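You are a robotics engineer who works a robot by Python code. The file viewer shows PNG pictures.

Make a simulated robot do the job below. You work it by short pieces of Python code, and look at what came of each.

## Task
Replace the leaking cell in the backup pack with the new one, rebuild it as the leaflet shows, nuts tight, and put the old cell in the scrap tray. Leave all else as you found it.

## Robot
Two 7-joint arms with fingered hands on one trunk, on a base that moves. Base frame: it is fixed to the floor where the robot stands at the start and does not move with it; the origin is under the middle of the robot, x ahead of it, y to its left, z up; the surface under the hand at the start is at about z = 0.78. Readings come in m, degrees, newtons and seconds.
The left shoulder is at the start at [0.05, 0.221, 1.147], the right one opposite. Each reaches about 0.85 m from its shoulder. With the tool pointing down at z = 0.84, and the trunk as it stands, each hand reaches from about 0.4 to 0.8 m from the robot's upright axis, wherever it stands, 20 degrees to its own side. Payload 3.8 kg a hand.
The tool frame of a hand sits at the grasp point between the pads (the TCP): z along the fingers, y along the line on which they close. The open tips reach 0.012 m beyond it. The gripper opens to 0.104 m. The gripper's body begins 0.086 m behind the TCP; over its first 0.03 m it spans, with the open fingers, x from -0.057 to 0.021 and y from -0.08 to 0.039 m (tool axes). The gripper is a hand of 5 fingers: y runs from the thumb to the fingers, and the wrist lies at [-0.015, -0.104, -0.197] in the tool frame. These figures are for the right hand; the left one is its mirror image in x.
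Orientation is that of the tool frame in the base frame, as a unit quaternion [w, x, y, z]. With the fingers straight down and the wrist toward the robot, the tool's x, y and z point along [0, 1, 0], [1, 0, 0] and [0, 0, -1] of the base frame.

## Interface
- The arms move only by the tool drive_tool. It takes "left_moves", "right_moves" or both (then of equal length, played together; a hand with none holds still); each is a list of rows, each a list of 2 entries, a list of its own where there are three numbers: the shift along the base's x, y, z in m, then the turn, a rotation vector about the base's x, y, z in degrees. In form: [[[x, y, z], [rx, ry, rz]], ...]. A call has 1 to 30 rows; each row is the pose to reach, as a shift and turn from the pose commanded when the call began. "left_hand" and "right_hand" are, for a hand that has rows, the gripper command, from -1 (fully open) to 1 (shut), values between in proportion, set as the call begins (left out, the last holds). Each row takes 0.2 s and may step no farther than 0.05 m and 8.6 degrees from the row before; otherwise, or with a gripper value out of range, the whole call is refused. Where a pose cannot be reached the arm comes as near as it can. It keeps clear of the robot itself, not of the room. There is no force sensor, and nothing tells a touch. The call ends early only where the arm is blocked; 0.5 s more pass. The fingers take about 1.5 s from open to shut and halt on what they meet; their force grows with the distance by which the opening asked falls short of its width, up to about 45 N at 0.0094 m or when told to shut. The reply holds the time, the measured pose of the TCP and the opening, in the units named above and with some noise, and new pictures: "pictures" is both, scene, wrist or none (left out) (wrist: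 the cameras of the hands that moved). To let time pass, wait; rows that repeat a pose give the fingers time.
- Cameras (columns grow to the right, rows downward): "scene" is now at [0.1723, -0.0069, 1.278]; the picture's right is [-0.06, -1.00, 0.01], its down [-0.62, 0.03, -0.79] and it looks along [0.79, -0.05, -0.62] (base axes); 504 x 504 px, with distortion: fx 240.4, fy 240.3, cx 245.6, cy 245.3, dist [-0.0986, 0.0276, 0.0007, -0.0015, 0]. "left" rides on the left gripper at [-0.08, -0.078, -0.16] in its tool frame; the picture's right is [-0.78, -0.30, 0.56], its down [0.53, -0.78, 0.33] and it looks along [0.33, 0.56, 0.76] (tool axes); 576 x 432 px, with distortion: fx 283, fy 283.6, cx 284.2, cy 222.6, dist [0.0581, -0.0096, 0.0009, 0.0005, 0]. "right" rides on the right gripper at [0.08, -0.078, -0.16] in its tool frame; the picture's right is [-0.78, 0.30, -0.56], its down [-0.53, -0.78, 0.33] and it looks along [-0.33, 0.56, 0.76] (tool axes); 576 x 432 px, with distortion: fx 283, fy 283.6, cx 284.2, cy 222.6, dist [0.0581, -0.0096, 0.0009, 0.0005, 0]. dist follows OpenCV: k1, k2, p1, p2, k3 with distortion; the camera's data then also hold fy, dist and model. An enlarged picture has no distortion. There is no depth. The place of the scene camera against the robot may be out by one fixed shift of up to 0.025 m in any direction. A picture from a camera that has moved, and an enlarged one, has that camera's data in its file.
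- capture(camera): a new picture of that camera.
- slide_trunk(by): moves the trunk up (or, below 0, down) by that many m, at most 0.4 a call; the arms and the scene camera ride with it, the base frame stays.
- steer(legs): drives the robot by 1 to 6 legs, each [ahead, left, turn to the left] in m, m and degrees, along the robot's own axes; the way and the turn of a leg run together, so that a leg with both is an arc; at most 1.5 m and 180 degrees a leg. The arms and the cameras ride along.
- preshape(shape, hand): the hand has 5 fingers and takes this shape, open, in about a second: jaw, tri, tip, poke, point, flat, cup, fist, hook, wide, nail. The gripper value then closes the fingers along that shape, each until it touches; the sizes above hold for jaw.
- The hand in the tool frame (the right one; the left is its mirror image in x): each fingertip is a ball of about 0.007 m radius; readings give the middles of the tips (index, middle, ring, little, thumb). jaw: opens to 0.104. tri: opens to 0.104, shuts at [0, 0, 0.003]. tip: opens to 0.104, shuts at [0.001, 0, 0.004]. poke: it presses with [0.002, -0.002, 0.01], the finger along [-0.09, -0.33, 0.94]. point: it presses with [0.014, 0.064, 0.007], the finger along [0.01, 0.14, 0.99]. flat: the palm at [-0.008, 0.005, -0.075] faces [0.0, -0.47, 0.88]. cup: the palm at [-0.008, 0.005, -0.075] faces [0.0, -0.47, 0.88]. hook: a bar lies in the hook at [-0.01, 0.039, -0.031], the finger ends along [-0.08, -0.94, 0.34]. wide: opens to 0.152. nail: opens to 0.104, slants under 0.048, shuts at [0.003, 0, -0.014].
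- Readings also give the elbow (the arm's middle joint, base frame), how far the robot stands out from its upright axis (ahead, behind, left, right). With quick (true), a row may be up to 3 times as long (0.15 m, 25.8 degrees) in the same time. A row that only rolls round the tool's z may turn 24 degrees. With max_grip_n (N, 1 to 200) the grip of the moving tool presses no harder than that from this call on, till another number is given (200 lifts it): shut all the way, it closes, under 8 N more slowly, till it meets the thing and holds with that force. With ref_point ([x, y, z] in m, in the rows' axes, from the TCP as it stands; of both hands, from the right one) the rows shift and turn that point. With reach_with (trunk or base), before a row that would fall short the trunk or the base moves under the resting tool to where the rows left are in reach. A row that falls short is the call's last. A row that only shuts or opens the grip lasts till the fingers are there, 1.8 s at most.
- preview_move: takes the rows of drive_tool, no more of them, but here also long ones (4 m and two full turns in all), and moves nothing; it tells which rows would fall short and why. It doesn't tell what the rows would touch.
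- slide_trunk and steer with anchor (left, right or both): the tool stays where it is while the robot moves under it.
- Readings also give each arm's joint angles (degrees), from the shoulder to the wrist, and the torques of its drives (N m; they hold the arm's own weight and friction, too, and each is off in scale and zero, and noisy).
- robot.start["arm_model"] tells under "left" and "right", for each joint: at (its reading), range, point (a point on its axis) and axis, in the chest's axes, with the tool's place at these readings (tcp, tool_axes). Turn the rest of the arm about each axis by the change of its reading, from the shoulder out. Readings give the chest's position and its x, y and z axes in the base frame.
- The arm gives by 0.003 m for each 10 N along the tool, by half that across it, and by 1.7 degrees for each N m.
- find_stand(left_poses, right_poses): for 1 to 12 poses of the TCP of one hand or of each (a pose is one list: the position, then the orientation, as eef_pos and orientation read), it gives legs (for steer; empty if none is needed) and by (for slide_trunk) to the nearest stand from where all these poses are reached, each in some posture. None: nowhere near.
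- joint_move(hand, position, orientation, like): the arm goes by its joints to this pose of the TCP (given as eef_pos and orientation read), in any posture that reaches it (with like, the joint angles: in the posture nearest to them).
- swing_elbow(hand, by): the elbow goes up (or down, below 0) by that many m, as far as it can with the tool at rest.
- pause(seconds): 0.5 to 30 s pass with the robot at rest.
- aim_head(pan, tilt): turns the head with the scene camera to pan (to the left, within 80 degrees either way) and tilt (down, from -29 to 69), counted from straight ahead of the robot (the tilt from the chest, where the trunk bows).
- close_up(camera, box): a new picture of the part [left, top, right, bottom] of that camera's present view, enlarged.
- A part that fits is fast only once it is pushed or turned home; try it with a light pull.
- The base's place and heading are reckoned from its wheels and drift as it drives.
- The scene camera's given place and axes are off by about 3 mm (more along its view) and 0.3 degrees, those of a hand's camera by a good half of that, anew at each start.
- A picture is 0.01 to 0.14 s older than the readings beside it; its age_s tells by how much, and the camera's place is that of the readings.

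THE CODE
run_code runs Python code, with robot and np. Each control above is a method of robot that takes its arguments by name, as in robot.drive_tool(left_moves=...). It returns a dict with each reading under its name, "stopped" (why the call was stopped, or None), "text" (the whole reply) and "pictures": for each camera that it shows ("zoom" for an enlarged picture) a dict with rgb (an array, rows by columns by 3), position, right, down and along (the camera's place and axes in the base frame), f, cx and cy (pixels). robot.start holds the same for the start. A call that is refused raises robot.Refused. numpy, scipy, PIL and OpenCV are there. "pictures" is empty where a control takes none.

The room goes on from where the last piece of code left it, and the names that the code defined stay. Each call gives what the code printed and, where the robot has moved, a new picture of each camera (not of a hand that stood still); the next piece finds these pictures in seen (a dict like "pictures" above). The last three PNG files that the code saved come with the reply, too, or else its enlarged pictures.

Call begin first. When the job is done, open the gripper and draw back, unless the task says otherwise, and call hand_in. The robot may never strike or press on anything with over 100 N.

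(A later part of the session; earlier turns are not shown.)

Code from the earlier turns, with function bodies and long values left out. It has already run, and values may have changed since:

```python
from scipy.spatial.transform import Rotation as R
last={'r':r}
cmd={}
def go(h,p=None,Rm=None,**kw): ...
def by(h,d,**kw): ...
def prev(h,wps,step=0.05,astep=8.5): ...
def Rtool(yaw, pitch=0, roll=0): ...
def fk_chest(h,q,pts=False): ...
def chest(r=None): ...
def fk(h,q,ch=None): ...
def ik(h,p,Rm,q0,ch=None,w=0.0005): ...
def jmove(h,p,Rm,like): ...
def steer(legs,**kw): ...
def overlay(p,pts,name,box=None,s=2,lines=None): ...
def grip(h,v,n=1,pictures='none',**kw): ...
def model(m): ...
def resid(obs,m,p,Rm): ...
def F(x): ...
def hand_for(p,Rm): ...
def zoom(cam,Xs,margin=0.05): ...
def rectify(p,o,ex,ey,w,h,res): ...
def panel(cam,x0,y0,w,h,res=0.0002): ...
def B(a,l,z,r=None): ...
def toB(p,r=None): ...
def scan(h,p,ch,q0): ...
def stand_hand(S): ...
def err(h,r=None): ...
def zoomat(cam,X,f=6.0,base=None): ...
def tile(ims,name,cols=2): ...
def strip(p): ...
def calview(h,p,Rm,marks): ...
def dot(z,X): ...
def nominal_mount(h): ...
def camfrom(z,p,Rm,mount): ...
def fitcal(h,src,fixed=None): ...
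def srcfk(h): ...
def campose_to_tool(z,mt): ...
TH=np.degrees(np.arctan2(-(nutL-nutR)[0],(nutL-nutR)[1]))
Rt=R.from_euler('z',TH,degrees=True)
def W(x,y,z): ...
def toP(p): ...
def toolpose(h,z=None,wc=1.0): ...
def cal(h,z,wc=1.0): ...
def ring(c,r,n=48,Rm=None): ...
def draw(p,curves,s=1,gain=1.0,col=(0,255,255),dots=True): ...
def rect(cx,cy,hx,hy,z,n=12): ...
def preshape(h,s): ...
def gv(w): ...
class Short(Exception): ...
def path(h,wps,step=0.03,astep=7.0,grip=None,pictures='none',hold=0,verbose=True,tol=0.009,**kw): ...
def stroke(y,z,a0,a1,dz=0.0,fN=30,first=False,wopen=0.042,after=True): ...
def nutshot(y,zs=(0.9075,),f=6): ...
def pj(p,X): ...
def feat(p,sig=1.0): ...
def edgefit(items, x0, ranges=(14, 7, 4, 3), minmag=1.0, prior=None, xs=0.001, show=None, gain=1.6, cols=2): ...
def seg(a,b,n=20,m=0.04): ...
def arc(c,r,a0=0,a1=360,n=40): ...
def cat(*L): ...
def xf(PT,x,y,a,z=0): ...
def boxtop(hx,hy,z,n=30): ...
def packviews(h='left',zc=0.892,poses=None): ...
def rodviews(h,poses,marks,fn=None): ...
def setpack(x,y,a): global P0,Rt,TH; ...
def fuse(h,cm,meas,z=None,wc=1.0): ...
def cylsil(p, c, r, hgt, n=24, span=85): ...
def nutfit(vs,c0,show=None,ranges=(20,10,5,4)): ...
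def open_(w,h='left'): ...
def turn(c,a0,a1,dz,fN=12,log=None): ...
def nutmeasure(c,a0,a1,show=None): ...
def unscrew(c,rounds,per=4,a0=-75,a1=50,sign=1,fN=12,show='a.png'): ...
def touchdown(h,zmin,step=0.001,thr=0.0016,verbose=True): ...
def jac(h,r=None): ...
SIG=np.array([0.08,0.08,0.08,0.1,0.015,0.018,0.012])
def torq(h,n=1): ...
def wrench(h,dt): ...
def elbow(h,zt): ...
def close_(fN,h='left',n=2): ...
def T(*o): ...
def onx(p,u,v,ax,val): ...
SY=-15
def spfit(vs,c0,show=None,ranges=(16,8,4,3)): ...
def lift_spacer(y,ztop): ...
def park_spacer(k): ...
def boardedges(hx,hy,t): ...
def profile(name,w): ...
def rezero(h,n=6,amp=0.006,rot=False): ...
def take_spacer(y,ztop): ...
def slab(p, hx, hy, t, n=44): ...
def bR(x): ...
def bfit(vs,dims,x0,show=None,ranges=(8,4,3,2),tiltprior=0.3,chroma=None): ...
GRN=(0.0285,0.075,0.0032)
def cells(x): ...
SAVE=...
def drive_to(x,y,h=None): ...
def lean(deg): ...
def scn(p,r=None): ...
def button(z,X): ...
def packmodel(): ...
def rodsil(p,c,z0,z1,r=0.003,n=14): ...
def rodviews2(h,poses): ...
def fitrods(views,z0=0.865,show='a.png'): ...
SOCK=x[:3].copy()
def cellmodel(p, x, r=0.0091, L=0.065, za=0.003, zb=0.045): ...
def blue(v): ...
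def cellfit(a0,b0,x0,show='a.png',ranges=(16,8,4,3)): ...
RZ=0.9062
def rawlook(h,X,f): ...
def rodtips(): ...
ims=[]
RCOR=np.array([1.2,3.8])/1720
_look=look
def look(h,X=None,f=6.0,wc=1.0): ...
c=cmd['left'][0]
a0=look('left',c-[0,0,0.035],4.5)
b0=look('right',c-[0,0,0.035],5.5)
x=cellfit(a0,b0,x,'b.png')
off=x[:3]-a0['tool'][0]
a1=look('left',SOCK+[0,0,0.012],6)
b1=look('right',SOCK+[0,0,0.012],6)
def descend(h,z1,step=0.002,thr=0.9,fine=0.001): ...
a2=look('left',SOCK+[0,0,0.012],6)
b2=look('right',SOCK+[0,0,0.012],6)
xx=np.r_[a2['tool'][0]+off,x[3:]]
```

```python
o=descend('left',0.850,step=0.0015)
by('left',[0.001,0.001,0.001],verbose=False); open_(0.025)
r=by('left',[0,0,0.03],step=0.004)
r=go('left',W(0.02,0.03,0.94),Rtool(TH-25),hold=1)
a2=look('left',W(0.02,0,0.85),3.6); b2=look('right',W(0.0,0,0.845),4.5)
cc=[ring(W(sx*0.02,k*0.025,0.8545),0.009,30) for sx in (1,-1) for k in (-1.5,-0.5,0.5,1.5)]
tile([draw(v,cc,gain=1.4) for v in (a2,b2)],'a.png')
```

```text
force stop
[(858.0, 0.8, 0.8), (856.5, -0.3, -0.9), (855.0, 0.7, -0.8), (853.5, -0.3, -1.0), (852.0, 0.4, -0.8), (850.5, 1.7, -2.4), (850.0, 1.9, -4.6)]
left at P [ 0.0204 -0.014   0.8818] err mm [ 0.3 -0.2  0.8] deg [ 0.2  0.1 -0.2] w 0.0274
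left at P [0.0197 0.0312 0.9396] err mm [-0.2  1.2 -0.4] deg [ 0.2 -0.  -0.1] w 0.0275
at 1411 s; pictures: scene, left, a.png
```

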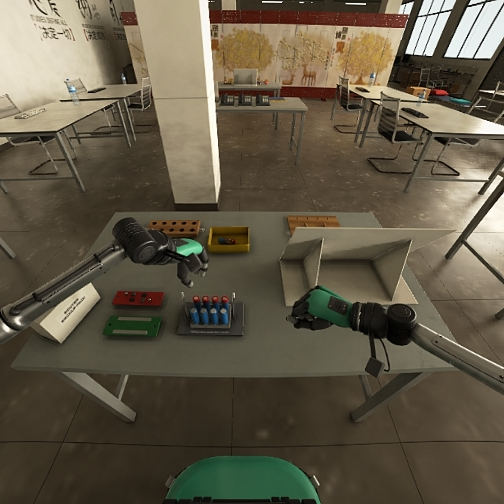

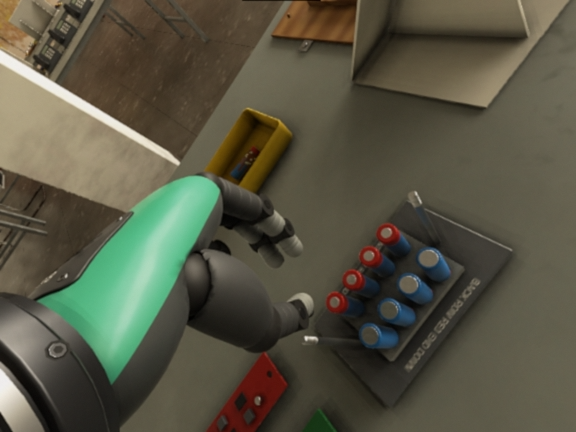

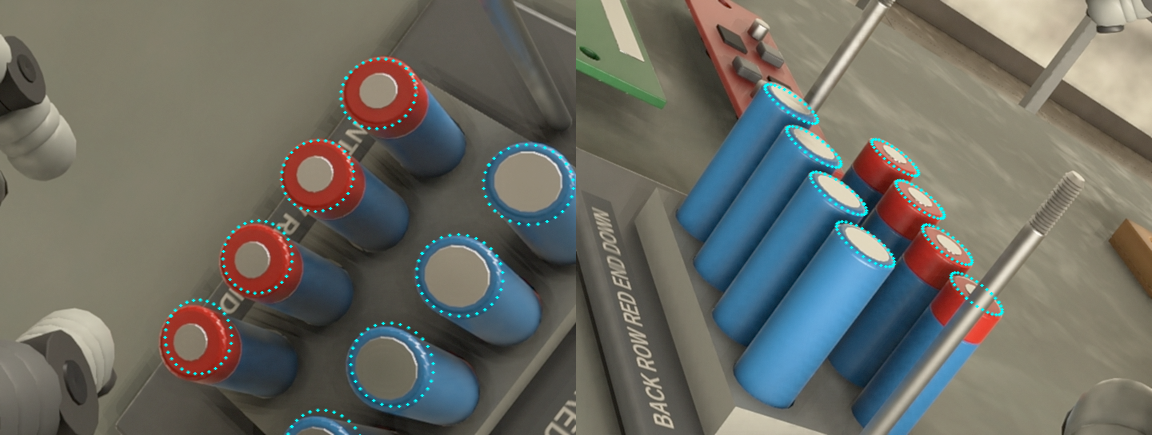

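```python
gp_,ga=SAVE['green']; open_(0.071)
go('left',W(gp_[0]+0.01,gp_[1]+0.0,0.94),Rtool(TH-45),verbose=False); elbow('left',1.15)
go('left',W(gp_[0]+0.01,gp_[1]+0.03,0.89),Rtool(TH-45),verbose=False,hold=1); a2=look('left',W(*gp_),2)
go('left',W(gp_[0],gp_[1],0.85),Rtool(TH),verbose=False,hold=1); a1=look('left',W(*gp_),1.8); b1=look('right',W(*gp_),5)
xg=bfit([a1,a2,b1],GRN,np.r_[W(gp_[0],gp_[1],0.7968),np.radians(TH),0,0],'b.png',chroma=1,tiltprior=10)
def pick_board(xb,zmid,w):
    go('left',np.r_[xb[:2],zmid+0.025],Rtool(np.degrees(xb[3])),step=0.01,verbose=False); rezero('left',8)
    r=go('left',np.r_[xb[:2],zmid+0.004],step=0.004,hold=1)
    r=close_(4); print(r['left_width'],np.round(np.array(r['left_fingertips'])[[0,1,4]]*1e3,1).tolist(),np.round(err('left')*1e3,1))
    r=by('left',[0,0,0.012],step=0.002); print(r['left_width'])
pick_board(xg,0.7953,0.071)
a2=look('left',xg[:3]+[0,0,0.012],1.5); b2=look('right',xg[:3]+[0,0,0.012],5)
x2=bfit([a2,b2],GRN,xg+[0,0,0.012,0,0,0],'a.png',chroma=1)
```

```text
elbow [23.2, 64.7, -28.4, 99.5, 83.8, -55.8, -30.3] [0.2023, 0.3414, 1.1538] [ 0.4 -0.1  1.9]
board [-35.5 216.  797.6] yaw 0.29 tilt [ 0.21 -0.72] {'n': 230, 'inl': 224, 'rms': 0.4157453253583036}
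rezero left [0.3  0.18 0.77] [-0.15  0.19  0.13] sd [0.61 0.62 0.54]
left at P [-0.0342  0.2158  0.799 ] err mm [ 1.3 -0.4 -0.3] deg [-0.2  0.2  0.1] w 0.0679
0.0549 [[-7.6, 35.0, 3.5], [9.7, 34.9, 4.4], [-0.3, -33.5, 2.5]] [ 1.2 -0.4 -0.2]
left at P [-0.0367  0.2158  0.8102] err mm [-1.2 -0.2 -1.1] deg [-0.2  0.2  0.1] w 0.0549
0.0549
board [-34.6 216.2 809.3] yaw -0.06 tilt [ 1.05 -0.78] {'n': 120, 'inl': 117, 'rms': 0.4264228746215338}
at 1429 s; pictures: scene, left, b.png, a.png
```

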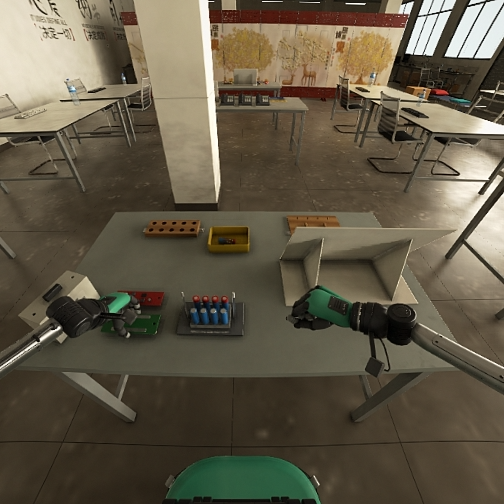

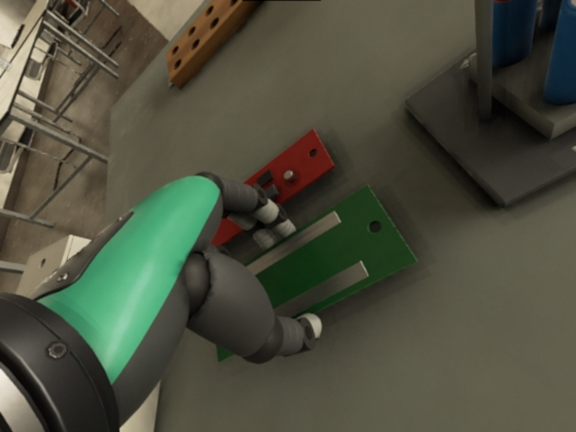

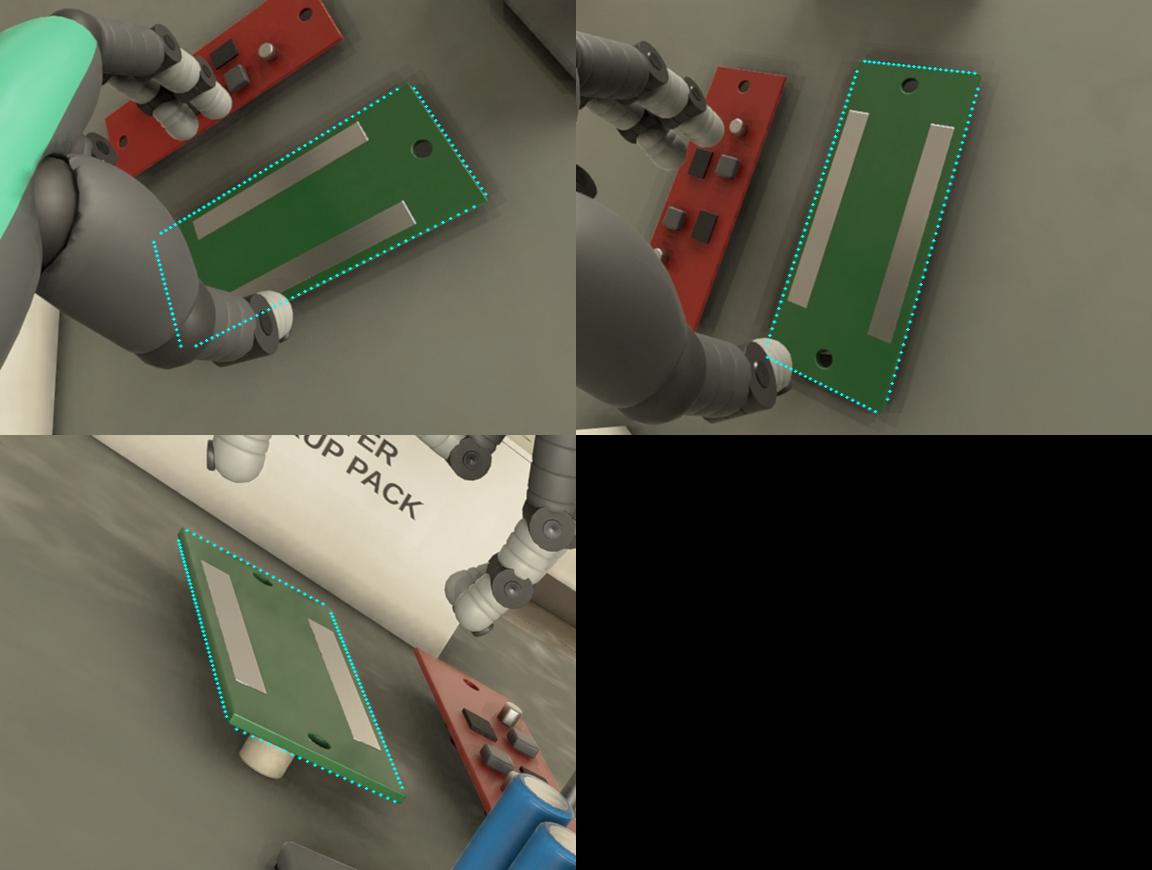

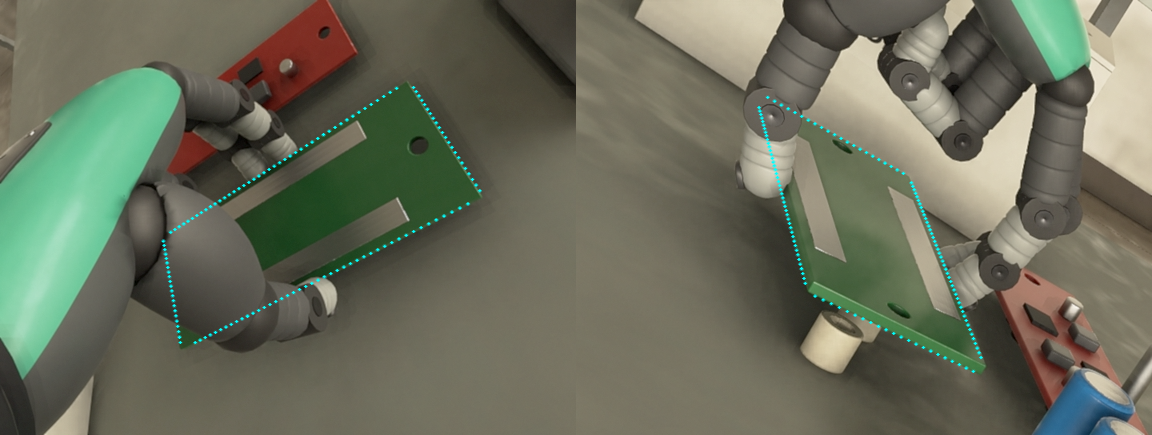

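```python
def inhand(x,tool):
    p,Rm=tool; return Rm.inv().apply(x[:3]-p),Rm.inv()*bR(x)
def from_hand(ih,tool):
    p,Rm=tool; Rb=Rm*ih[1]; yaw=Rb.as_euler('ZYX')[0]; rv=(R.from_euler('z',-yaw)*Rb).as_rotvec(); return np.r_[p+Rm.apply(ih[0]),yaw,rv[:2]]
IH=inhand(x2,a2['tool'])
r=path('left',[(W(-0.035,0.216,0.945),None),(W(0,0,0.945),Rtool(TH)),(W(0,0,0.922),None)],step=0.012,verbose=False); rezero('left',6)
def holes(x,r_=0.004): 
    Rb=bR(x); return [ring(x[:3]+Rb.apply([0,y,0]),r_,24,Rb) for y in (0.065,-0.065)]
def board_look(dims,ch,show='a.png'):
    global IH
    c=cmd['left'][0]; a=look('left',c+Rt.apply([0,-0.005,0]),1.6); b=look('right',c,3.3)
    x=bfit([a,b],dims,from_hand(IH,a['tool']),None,chroma=ch,ranges=(6,4,3,2)); IH=inhand(x,a['tool'])
    hs=[x[:3]+bR(x).apply([0,y,0]) for y in (0.065,-0.065)]
    print('holes-rods mm',[np.round((toP(h_)-[0,y,RZ])*1e3,1) for h_,y in zip(hs,(0.065,-0.065))])
    a3=look('left',W(0,-0.065,0.908),6); b3=look('right',W(0,-0.065,0.908),6)
    bs=slab(b,*dims)(x[:3],bR(x).as_matrix())[0]@bR(x).as_matrix().T+x[:3]; as_=slab(a,*dims)(x[:3],bR(x).as_matrix())[0]@bR(x).as_matrix().T+x[:3]
    rt=[ring(t_,0.002,12) for t_ in rodtips()]
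    tile([draw(a,[as_]+holes(x),gain=1.3),draw(b,[bs]+rt,gain=1.3),draw(a3,holes(x)+rt,gain=1.6),draw(b3,holes(x)+rt,gain=1.3)],show)
    return x
xb=board_look(GRN,1)
```

```text
rezero left [ 0.42 -0.86 -1.45] [-0.21  0.17 -0.06] sd [0.94 0.62 0.69]
board [  0.7  -0.1 919.2] yaw 0.11 tilt [-0.46  0.91] {'n': 105, 'inl': 100, 'rms': 0.2871765466391952}
holes-rods mm [array([ 0.5, -0.1, 12.5]), array([ 0.8, -0.1, 13.6])]
at 1440 s; pictures: scene, left, a.png
```

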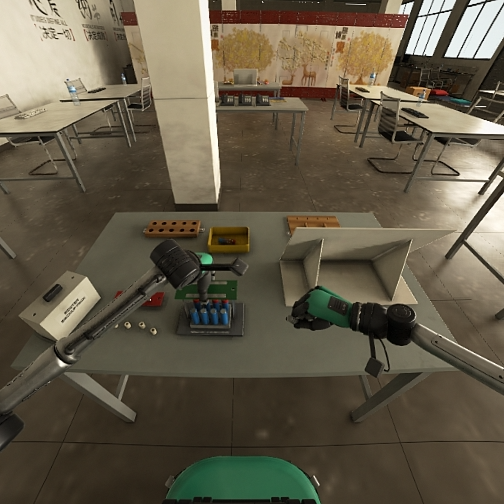

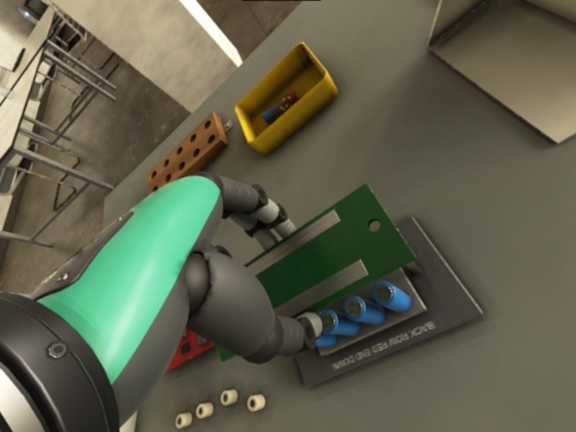

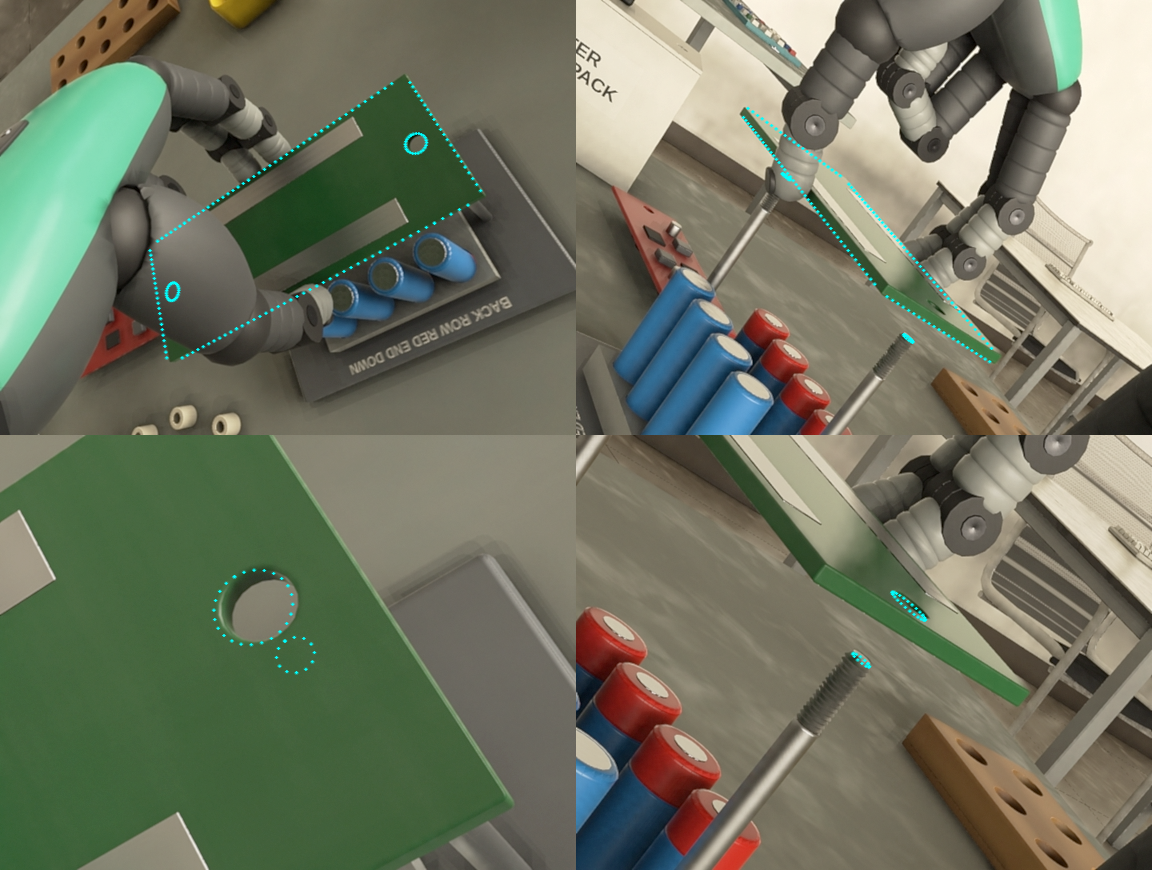

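```python
import inspect
go('left',cmd['left'][0]+Rt.apply([-0.0005,0,0])+[0,0,-0.0075],step=0.003)
x=board_look(GRN,1)
print(toP(x[:3]),np.degrees(x[3])-TH,np.degrees(x[4:]))
```

```text
left at P [-0.0006 -0.0009  0.9131] err mm [-0.6  0.   0. ] deg [-0.2  0.3 -0.1] w 0.0543
board [  0.7   0.4 911.3] yaw 0.17 tilt [-0.43  0.44] {'n': 104, 'inl': 103, 'rms': 0.19949549826664148}
holes-rods mm [array([0.5, 0.4, 4.6]), array([0.9, 0.4, 5.6])]
[0.0007 0.0004 0.9113] 0.1683805305380286 [-0.4265  0.4435]
at 1441 s; pictures: scene, left, a.png
```

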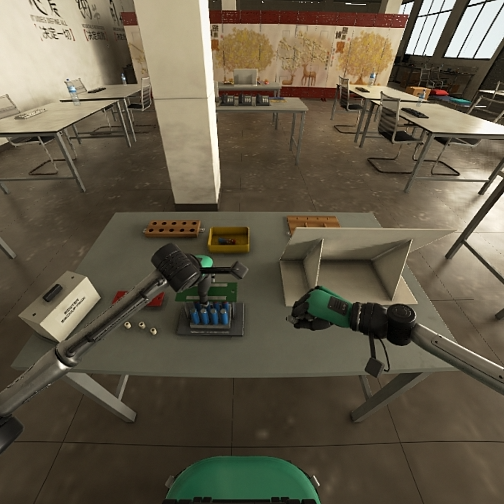

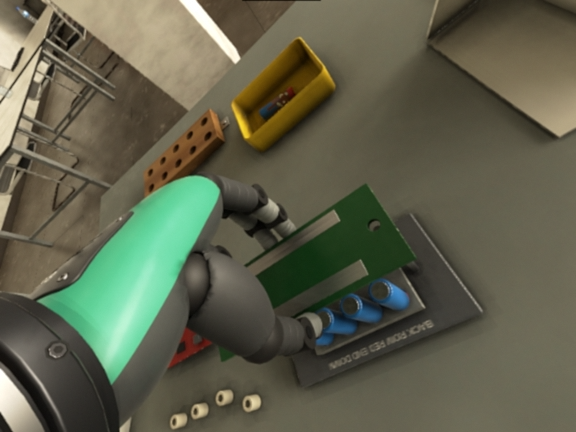

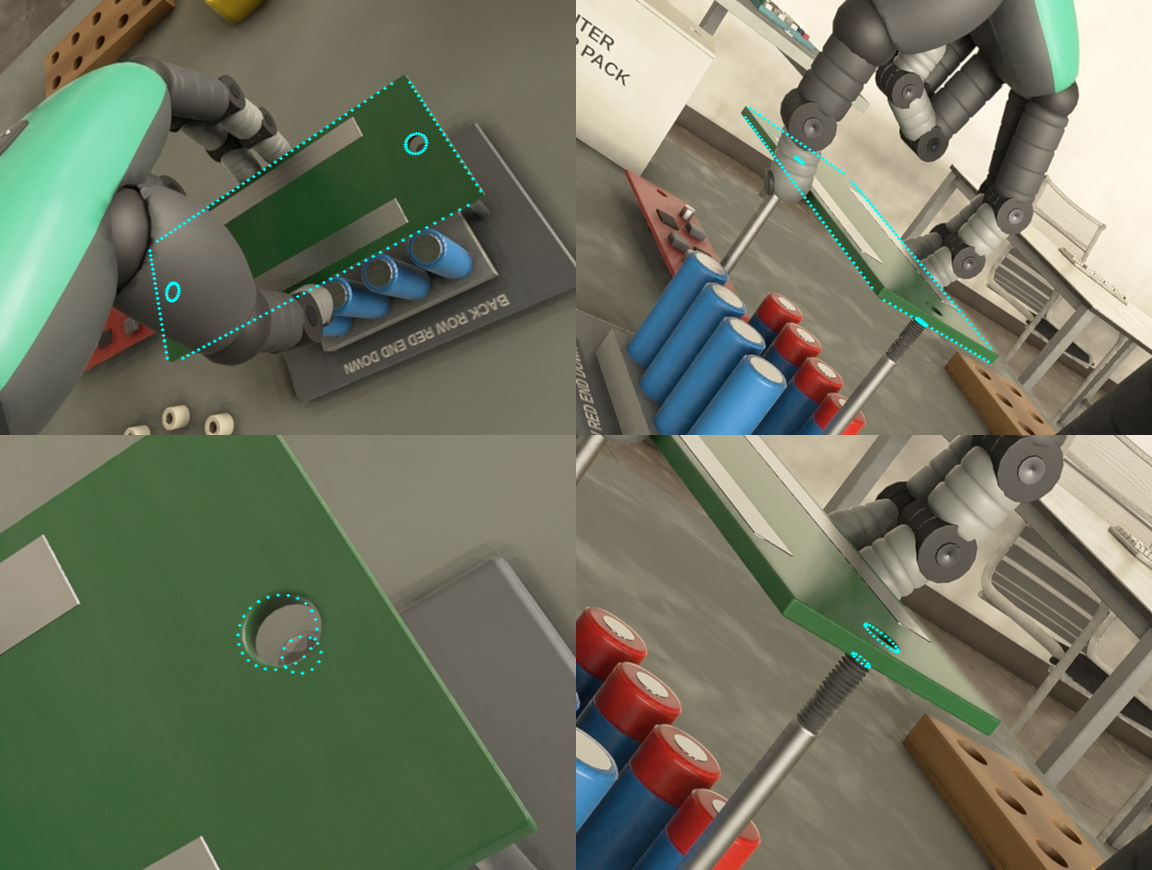

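```python
go('left',cmd['left'][0]+Rt.apply([-0.0006,-0.0001,0]),step=0.003,verbose=False)
o=descend('left',0.9045,step=0.0015)
x=board_look(GRN,1)
```

```text
[(911.1, 0.0, -0.3), (909.6, 0.7, -0.3), (908.1, -0.5, -0.4), (906.6, 0.5, -1.0), (905.1, 1.8, -0.2), (904.5, 0.0, 0.0)]
board [ -0.    0.9 903.6] yaw -0.28 tilt [1.07 0.86] {'n': 112, 'inl': 112, 'rms': 0.27477803275656987}
holes-rods mm [array([ 0.3,  0.9, -1.4]), array([-0.4,  0.9, -3.8])]
at 1447 s; pictures: scene, left, a.png
```

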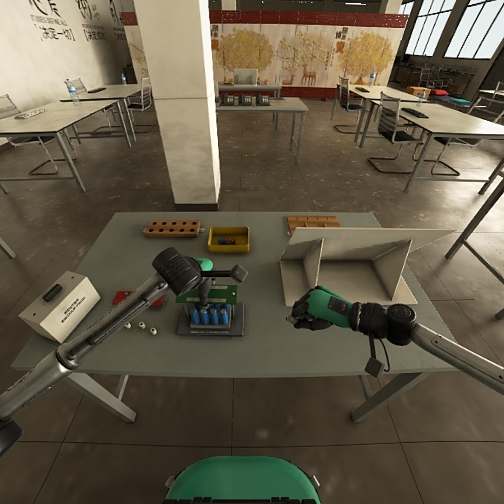

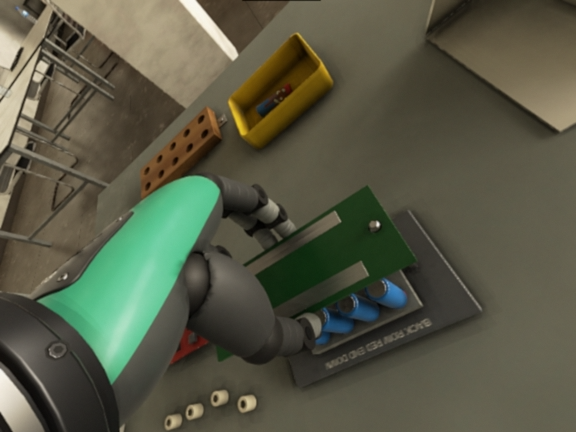

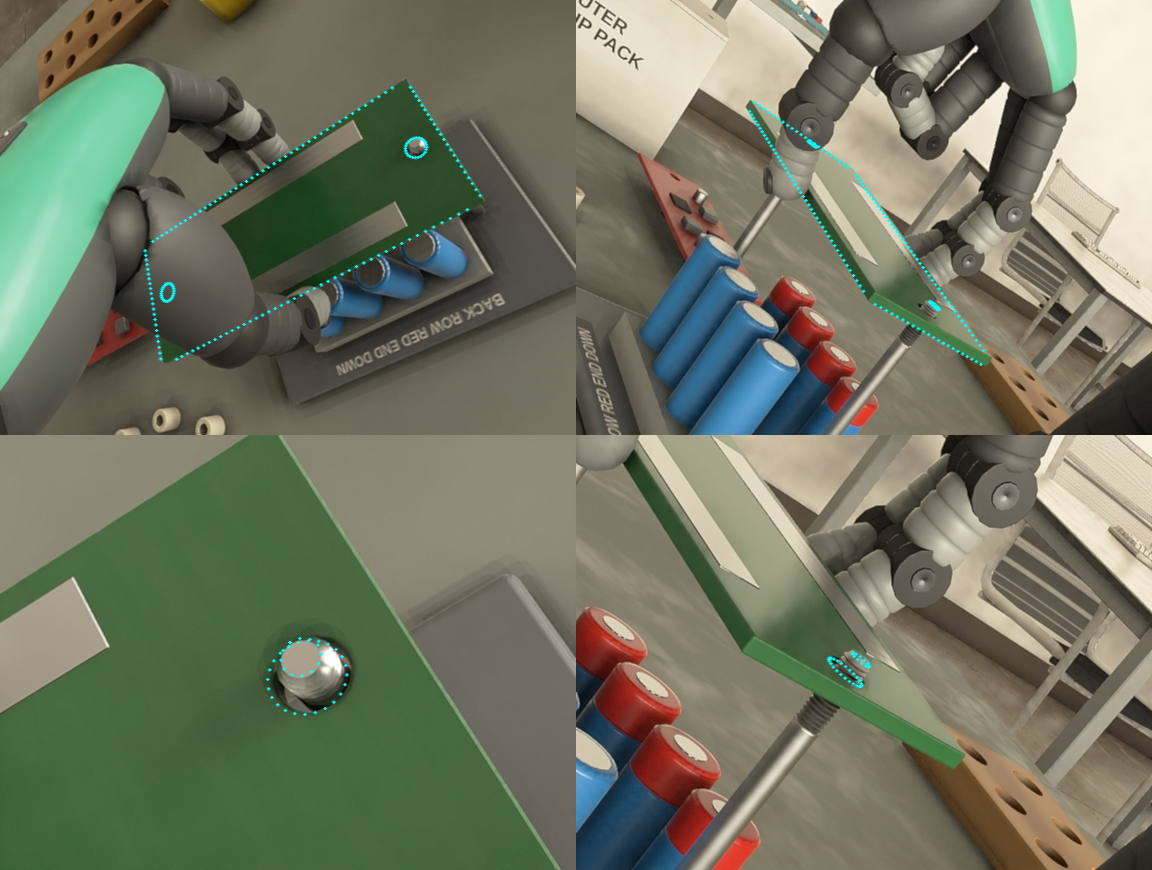

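```python
z=zoomat('scene',W(0,0.04,0.90),6)
b=look('right',W(0,0.065,0.90),6)
tile([draw(z,[],gain=1.5),draw(b,[ring(t_,0.002,12) for t_ in rodtips()]+holes(x),gain=1.2)],'a.png')
```

```text
at 1447 s; pictures: a.png
```

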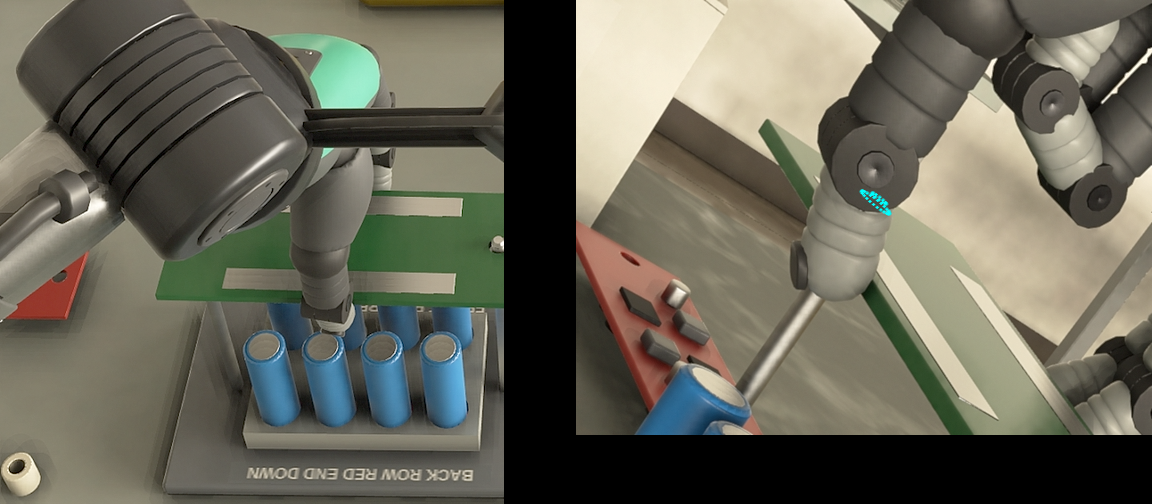

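```python
o=descend('left',0.9005,step=0.0015)
x=board_look(GRN,1)
```

```text
[(902.5, -0.1, -0.4), (901.0, 0.2, 0.2), (900.5, 0.8, 0.6)]
board [ -0.2  -0.5 899.4] yaw 0.61 tilt [1.04 0.44] {'n': 106, 'inl': 104, 'rms': 0.2870093963829571}
holes-rods mm [array([-0.8, -0.5, -5.7]), array([ 0.5, -0.5, -8. ])]
at 1450 s; pictures: scene, left, a.png
```

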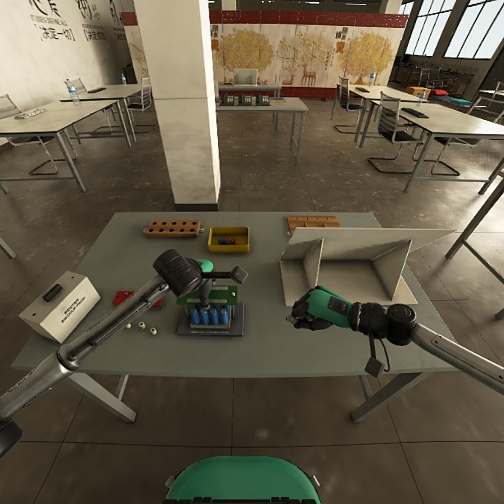

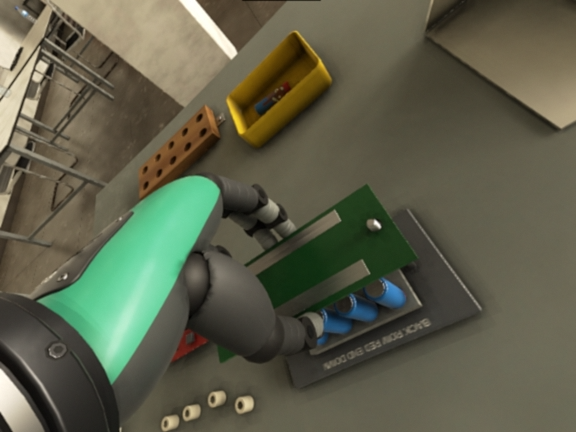

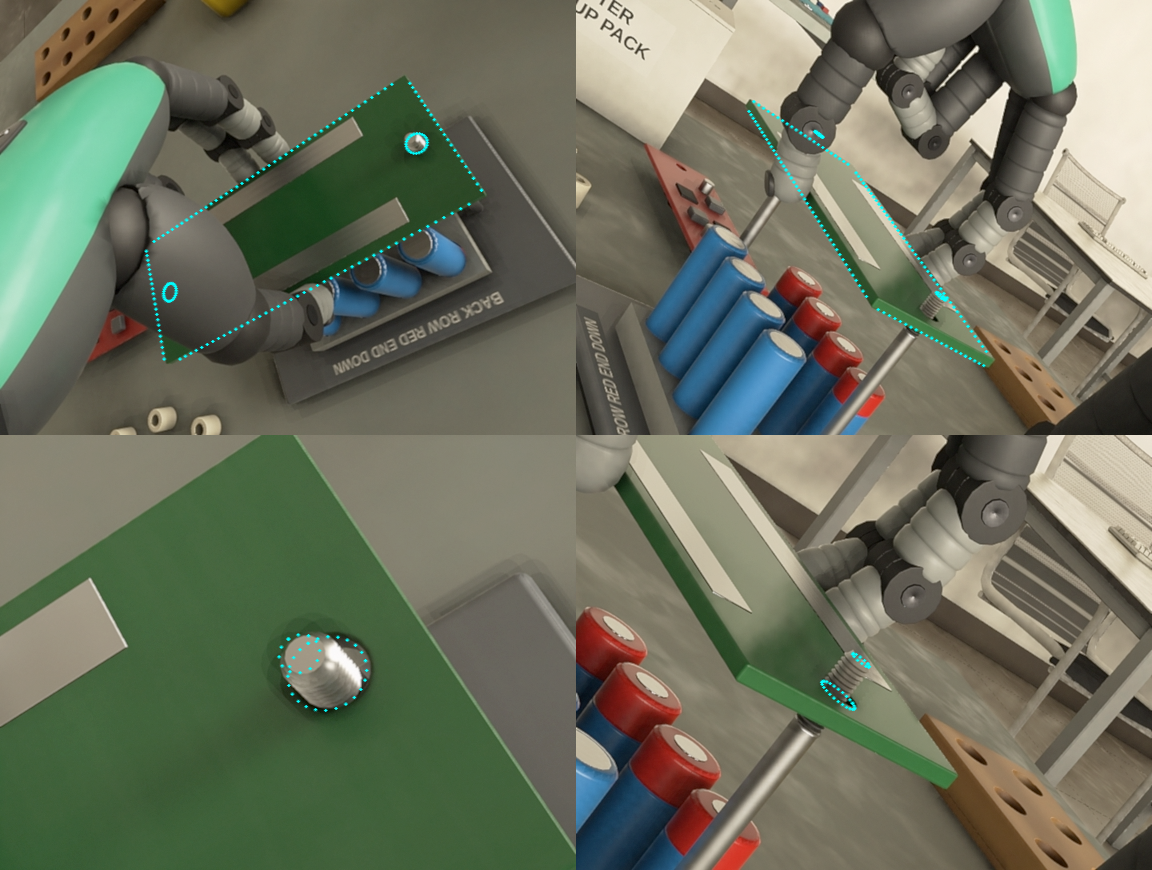

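```python
go('left',np.r_[cmd['left'][0][:2],0.885],step=0.002)
x=board_look(GRN,1)
if abs(np.degrees(x[4]))<3 and abs(np.degrees(x[5]))<3:
    go('left',np.r_[cmd['left'][0][:2],0.866],step=0.002)
    x=board_look(GRN,1)
```

```text
left at P [-0.0007  0.      0.8867] err mm [0.  1.  1.7] deg [-0.2  0.2 -0.1] w 0.0553
board [ -0.4  -0.2 883.7] yaw 0.05 tilt [ 1.43 -0.56] {'n': 126, 'inl': 124, 'rms': 0.3184804659976696}
holes-rods mm [array([ -0.5,  -0.2, -20.9]), array([ -0.4,  -0.2, -24.1])]
left at P [0.     0.0006 0.8664] err mm [0.7 1.5 0.4] deg [-0.2  0.2 -0.1] w 0.0553
board [  0.    0.6 864.7] yaw -0.03 tilt [ 1.48 -1.18] {'n': 123, 'inl': 120, 'rms': 0.42607368693994896}
holes-rods mm [array([  0. ,   0.5, -39.8]), array([  0. ,   0.6, -43.2])]
at 1454 s; pictures: scene, left, a.png
```

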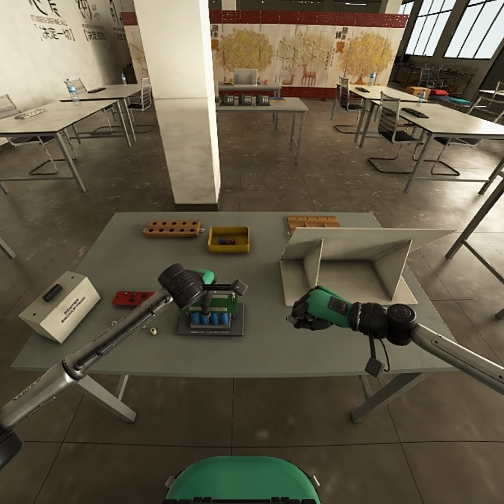

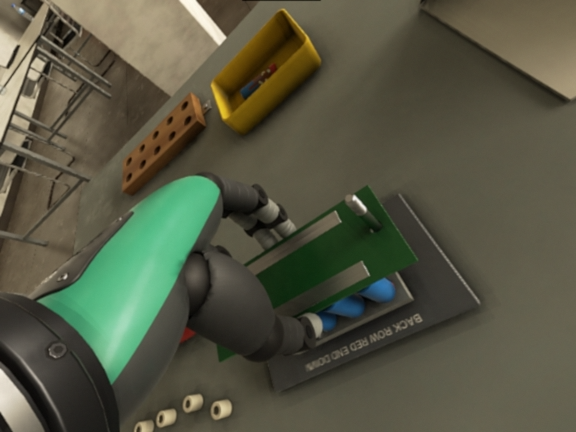

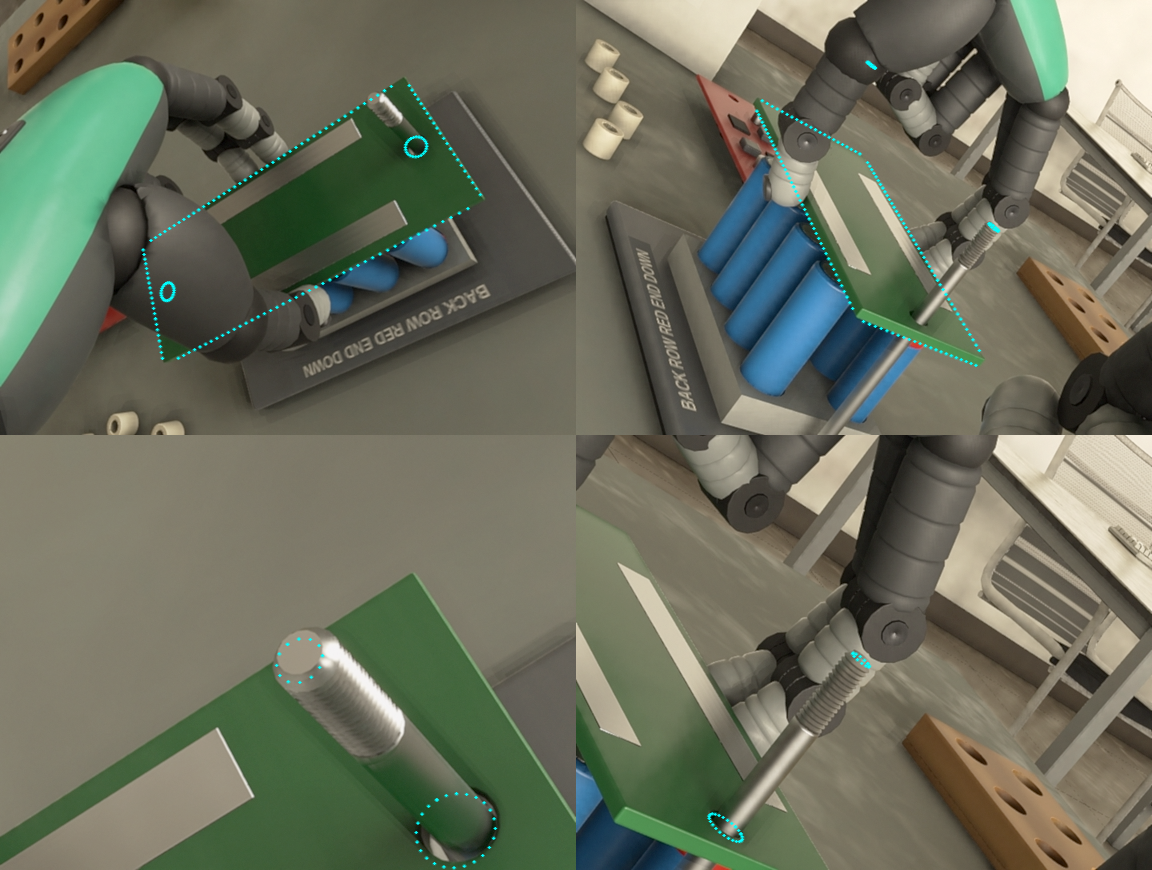

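```python
o=descend('left',0.8597,step=0.0015)
x=board_look(GRN,1,'b.png')
open_(0.071); open_(0.071)
go('left',np.r_[cmd['left'][0][:2],0.93],step=0.008)
a=look('left',W(0,0,0.858),2.2); b=look('right',W(0,0,0.858),3.3)
x=bfit([a,b],GRN,np.r_[W(0,0,0.858),np.radians(TH),0,0],'a.png',chroma=1)
```

```text
[(864.0, -0.2, 0.7), (862.5, 0.5, -0.5), (861.0, 0.6, -0.5), (859.7, 0.5, -0.8)]
board [  0.5   0.8 858.6] yaw -0.02 tilt [ 0.11 -0.5 ] {'n': 125, 'inl': 118, 'rms': 0.37909693766110575}
holes-rods mm [array([  0.5,   0.8, -47.5]), array([  0.4,   0.8, -47.8])]
left at P [-0.0016  0.0005  0.9316] err mm [-0.9  1.5  1.6] deg [-0.2  0.2 -0.1] w 0.0738
board [  0.4   1.2 858.4] yaw -0.08 tilt [ 0.19 -0.08] {'n': 140, 'inl': 135, 'rms': 0.272138059239008}
at 1463 s; pictures: scene, left, b.png, a.png
```

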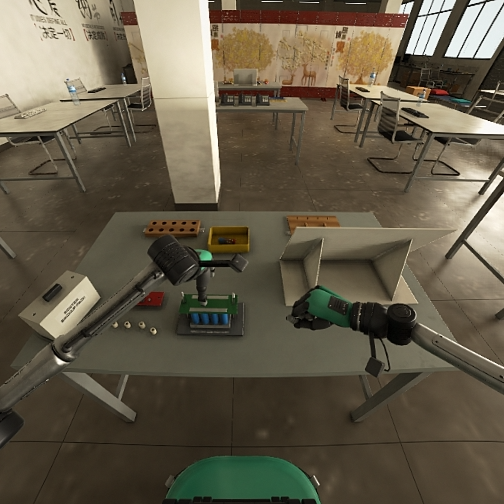

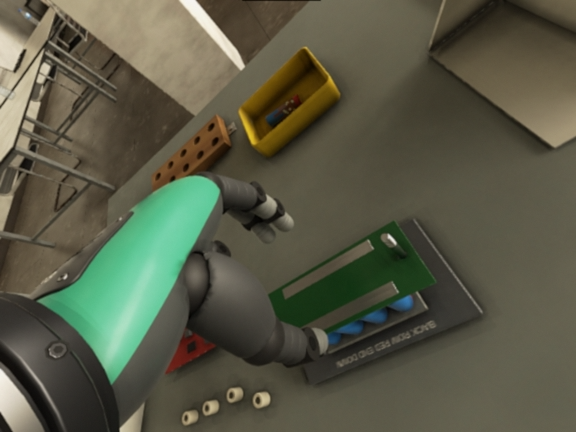

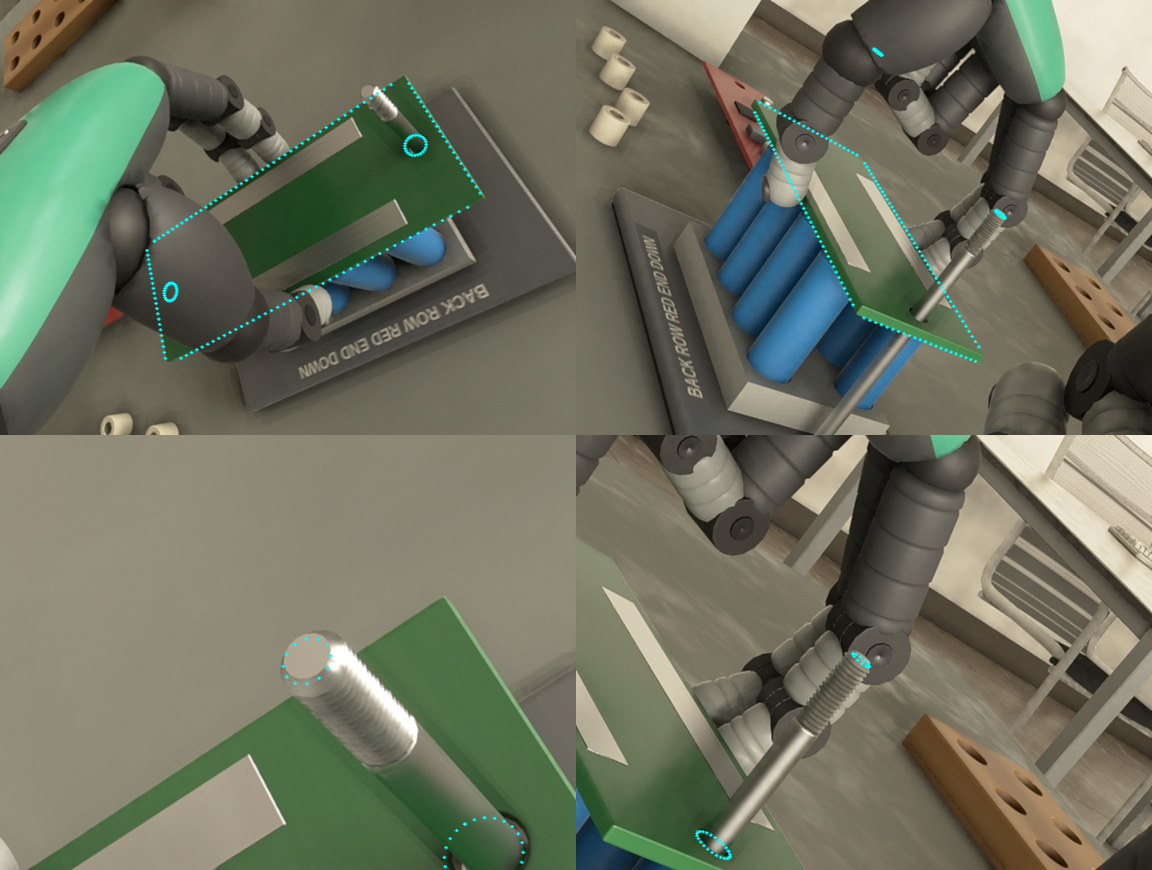

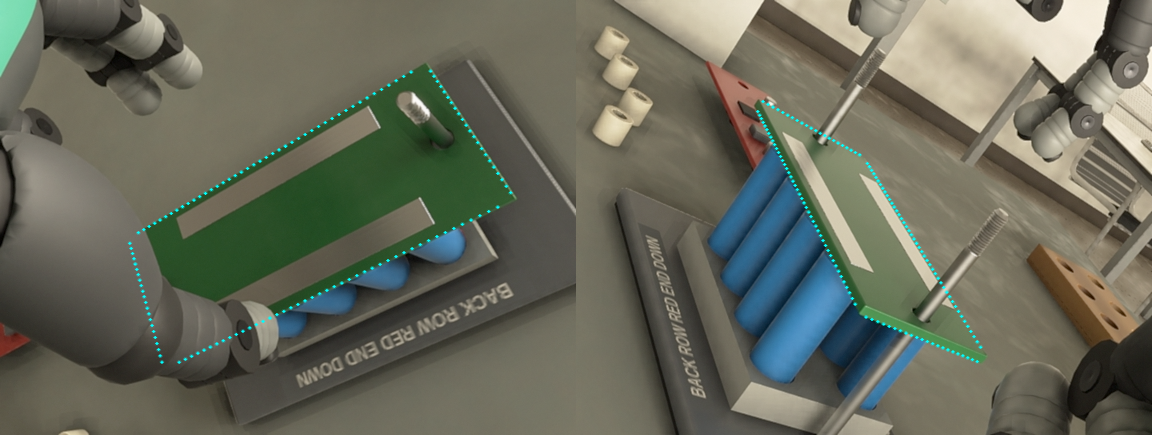

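```python
S3=W(-0.0453,0.1564,0.794)
path('left',[(W(0,0,0.95),None),(W(-0.045,0.156,0.95),Rtool(TH+SY))],grip=gv(0.028))
elbow('left',1.15)
go('left',W(-0.045,0.156,0.83),Rtool(TH+SY),step=0.02,hold=1)
SP=[W(*SAVE['spacers'][i][:2],0.794) for i in range(4)]
a=look('left',S3,5); b=look('right',S3,6)
x,info=spfit([a,b],S3,'a.png',ranges=(20,10,5,3)); print(np.round(toP(x)*1e3,1),info)
```

```text
left at P [-0.0452  0.1566  0.9513] err mm [-0.1  0.6  1.3] deg [-0.1 -0.1 -0.1] w 0.028
left at P [-0.0452  0.1567  0.8297] err mm [-0.1  0.7 -0.3] deg [-0.1 -0.1  0.1] w 0.028
[-44.9 156.2 794.5] {'n': 67, 'inl': 67, 'rms': 0.47010161061003586}
at 1466 s; pictures: scene, left, a.png
```

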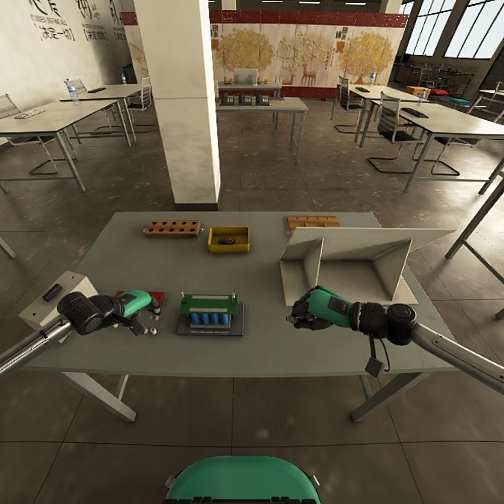

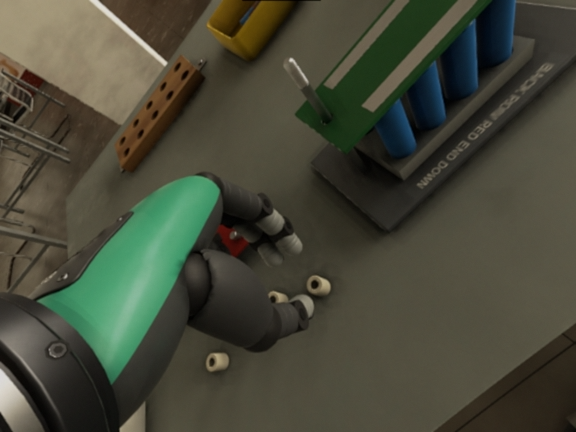

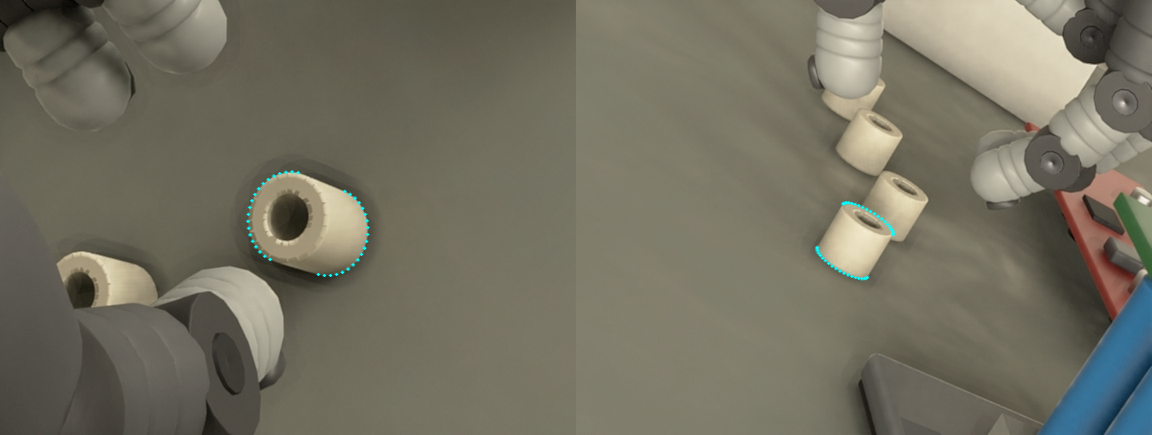

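```python
def pick_sp(c):
    go('left',np.r_[c[:2],0.812],Rtool(TH+SY),step=0.01,verbose=False); rezero('left',6)
    go('left',np.r_[c[:2],0.7930],step=0.004,hold=1)
    r=close_(6); print(r['left_width'],np.round(np.array(r['left_fingertips'])[[0,1,4]]*1e3,1).tolist(),np.round(err('left')*1e3,1))
    r=by('left',[0,0,0.012],step=0.003,verbose=False)
    go('left',np.r_[c[:2],0.945],step=0.025,verbose=False); print(last['r']['left_width'])
pick_sp(x)
go('left',W(0,-0.065,0.945),step=0.02,verbose=False)
go('left',W(0,-0.065,0.927),step=0.006,hold=1)
c=cmd['left'][0]
a=look('left',c+[0,0,-0.008],6); b=look('right',c+[0,0,-0.012],6)
rt=[ring(t_,0.002,12) for t_ in rodtips()]
tile([draw(a,[cylsil(a,c+[0,0,0.001],0.007,0.014)]+rt,gain=1.3),draw(b,[cylsil(b,c+[0,0,0.001],0.007,0.014)]+rt,gain=1.2)],'a.png')
```

```text
rezero left [0.06 0.73 0.45] [-0.06 -0.11  0.1 ] sd [0.55 0.59 0.7 ]
left at P [-0.0458  0.1563  0.7923] err mm [-0.9  0.2 -0.7] deg [-0.1 -0.1  0.1] w 0.028
0.0042 [[-9.0, 8.0, 3.5], [9.0, 10.0, 4.5], [0.1, -10.4, 2.9]] [-0.8  0.3 -0.5]
0.0042
left at P [-0.0009 -0.0656  0.9263] err mm [-0.9 -0.5 -0.7] deg [-0.1 -0.1  0.1] w 0.0042
Traceback (most recent call last):
  File "code132", line 13, in <module>
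    tile([draw(a,[cylsil(a,c+[0,0,0.001],0.007,0.014)]+rt,gain=1.3),draw(b,[cylsil(b,c+[0,0,0.001],0.007,0.014)]+rt,gain=1.2)],'a.png')
          ~~~~^^^^^^^^^^^^^^^^^^^^^^^^^^^^^^^^^^^^^^^^^^^^^^^^^^^^^
  File "code56", line 24, in draw
    uv=(proj(p,np.array(cv))+0.5)*s-0.5
        ~~~~^^^^^^^^^^^^^^^^
  File "code2", line 23, in proj
    return cv2.projectPoints(c,np.zeros(3),np.zeros(3),K,d)[0][:,0]
           ~~~~~~~~~~~~~~~~~^^^^^^^^^^^^^^^^^^^^^^^^^^^^^^^
cv2.error: OpenCV(4.12.0) /io/opencv/modules/core/src/matrix_transform.cpp:181: error: (-215:Assertion failed) _src.dims() <= 2 && esz <= 32 in function 'transpose'
at 1481 s; pictures: scene, left, 1331_zoom.png, 1332_zoom.png
```

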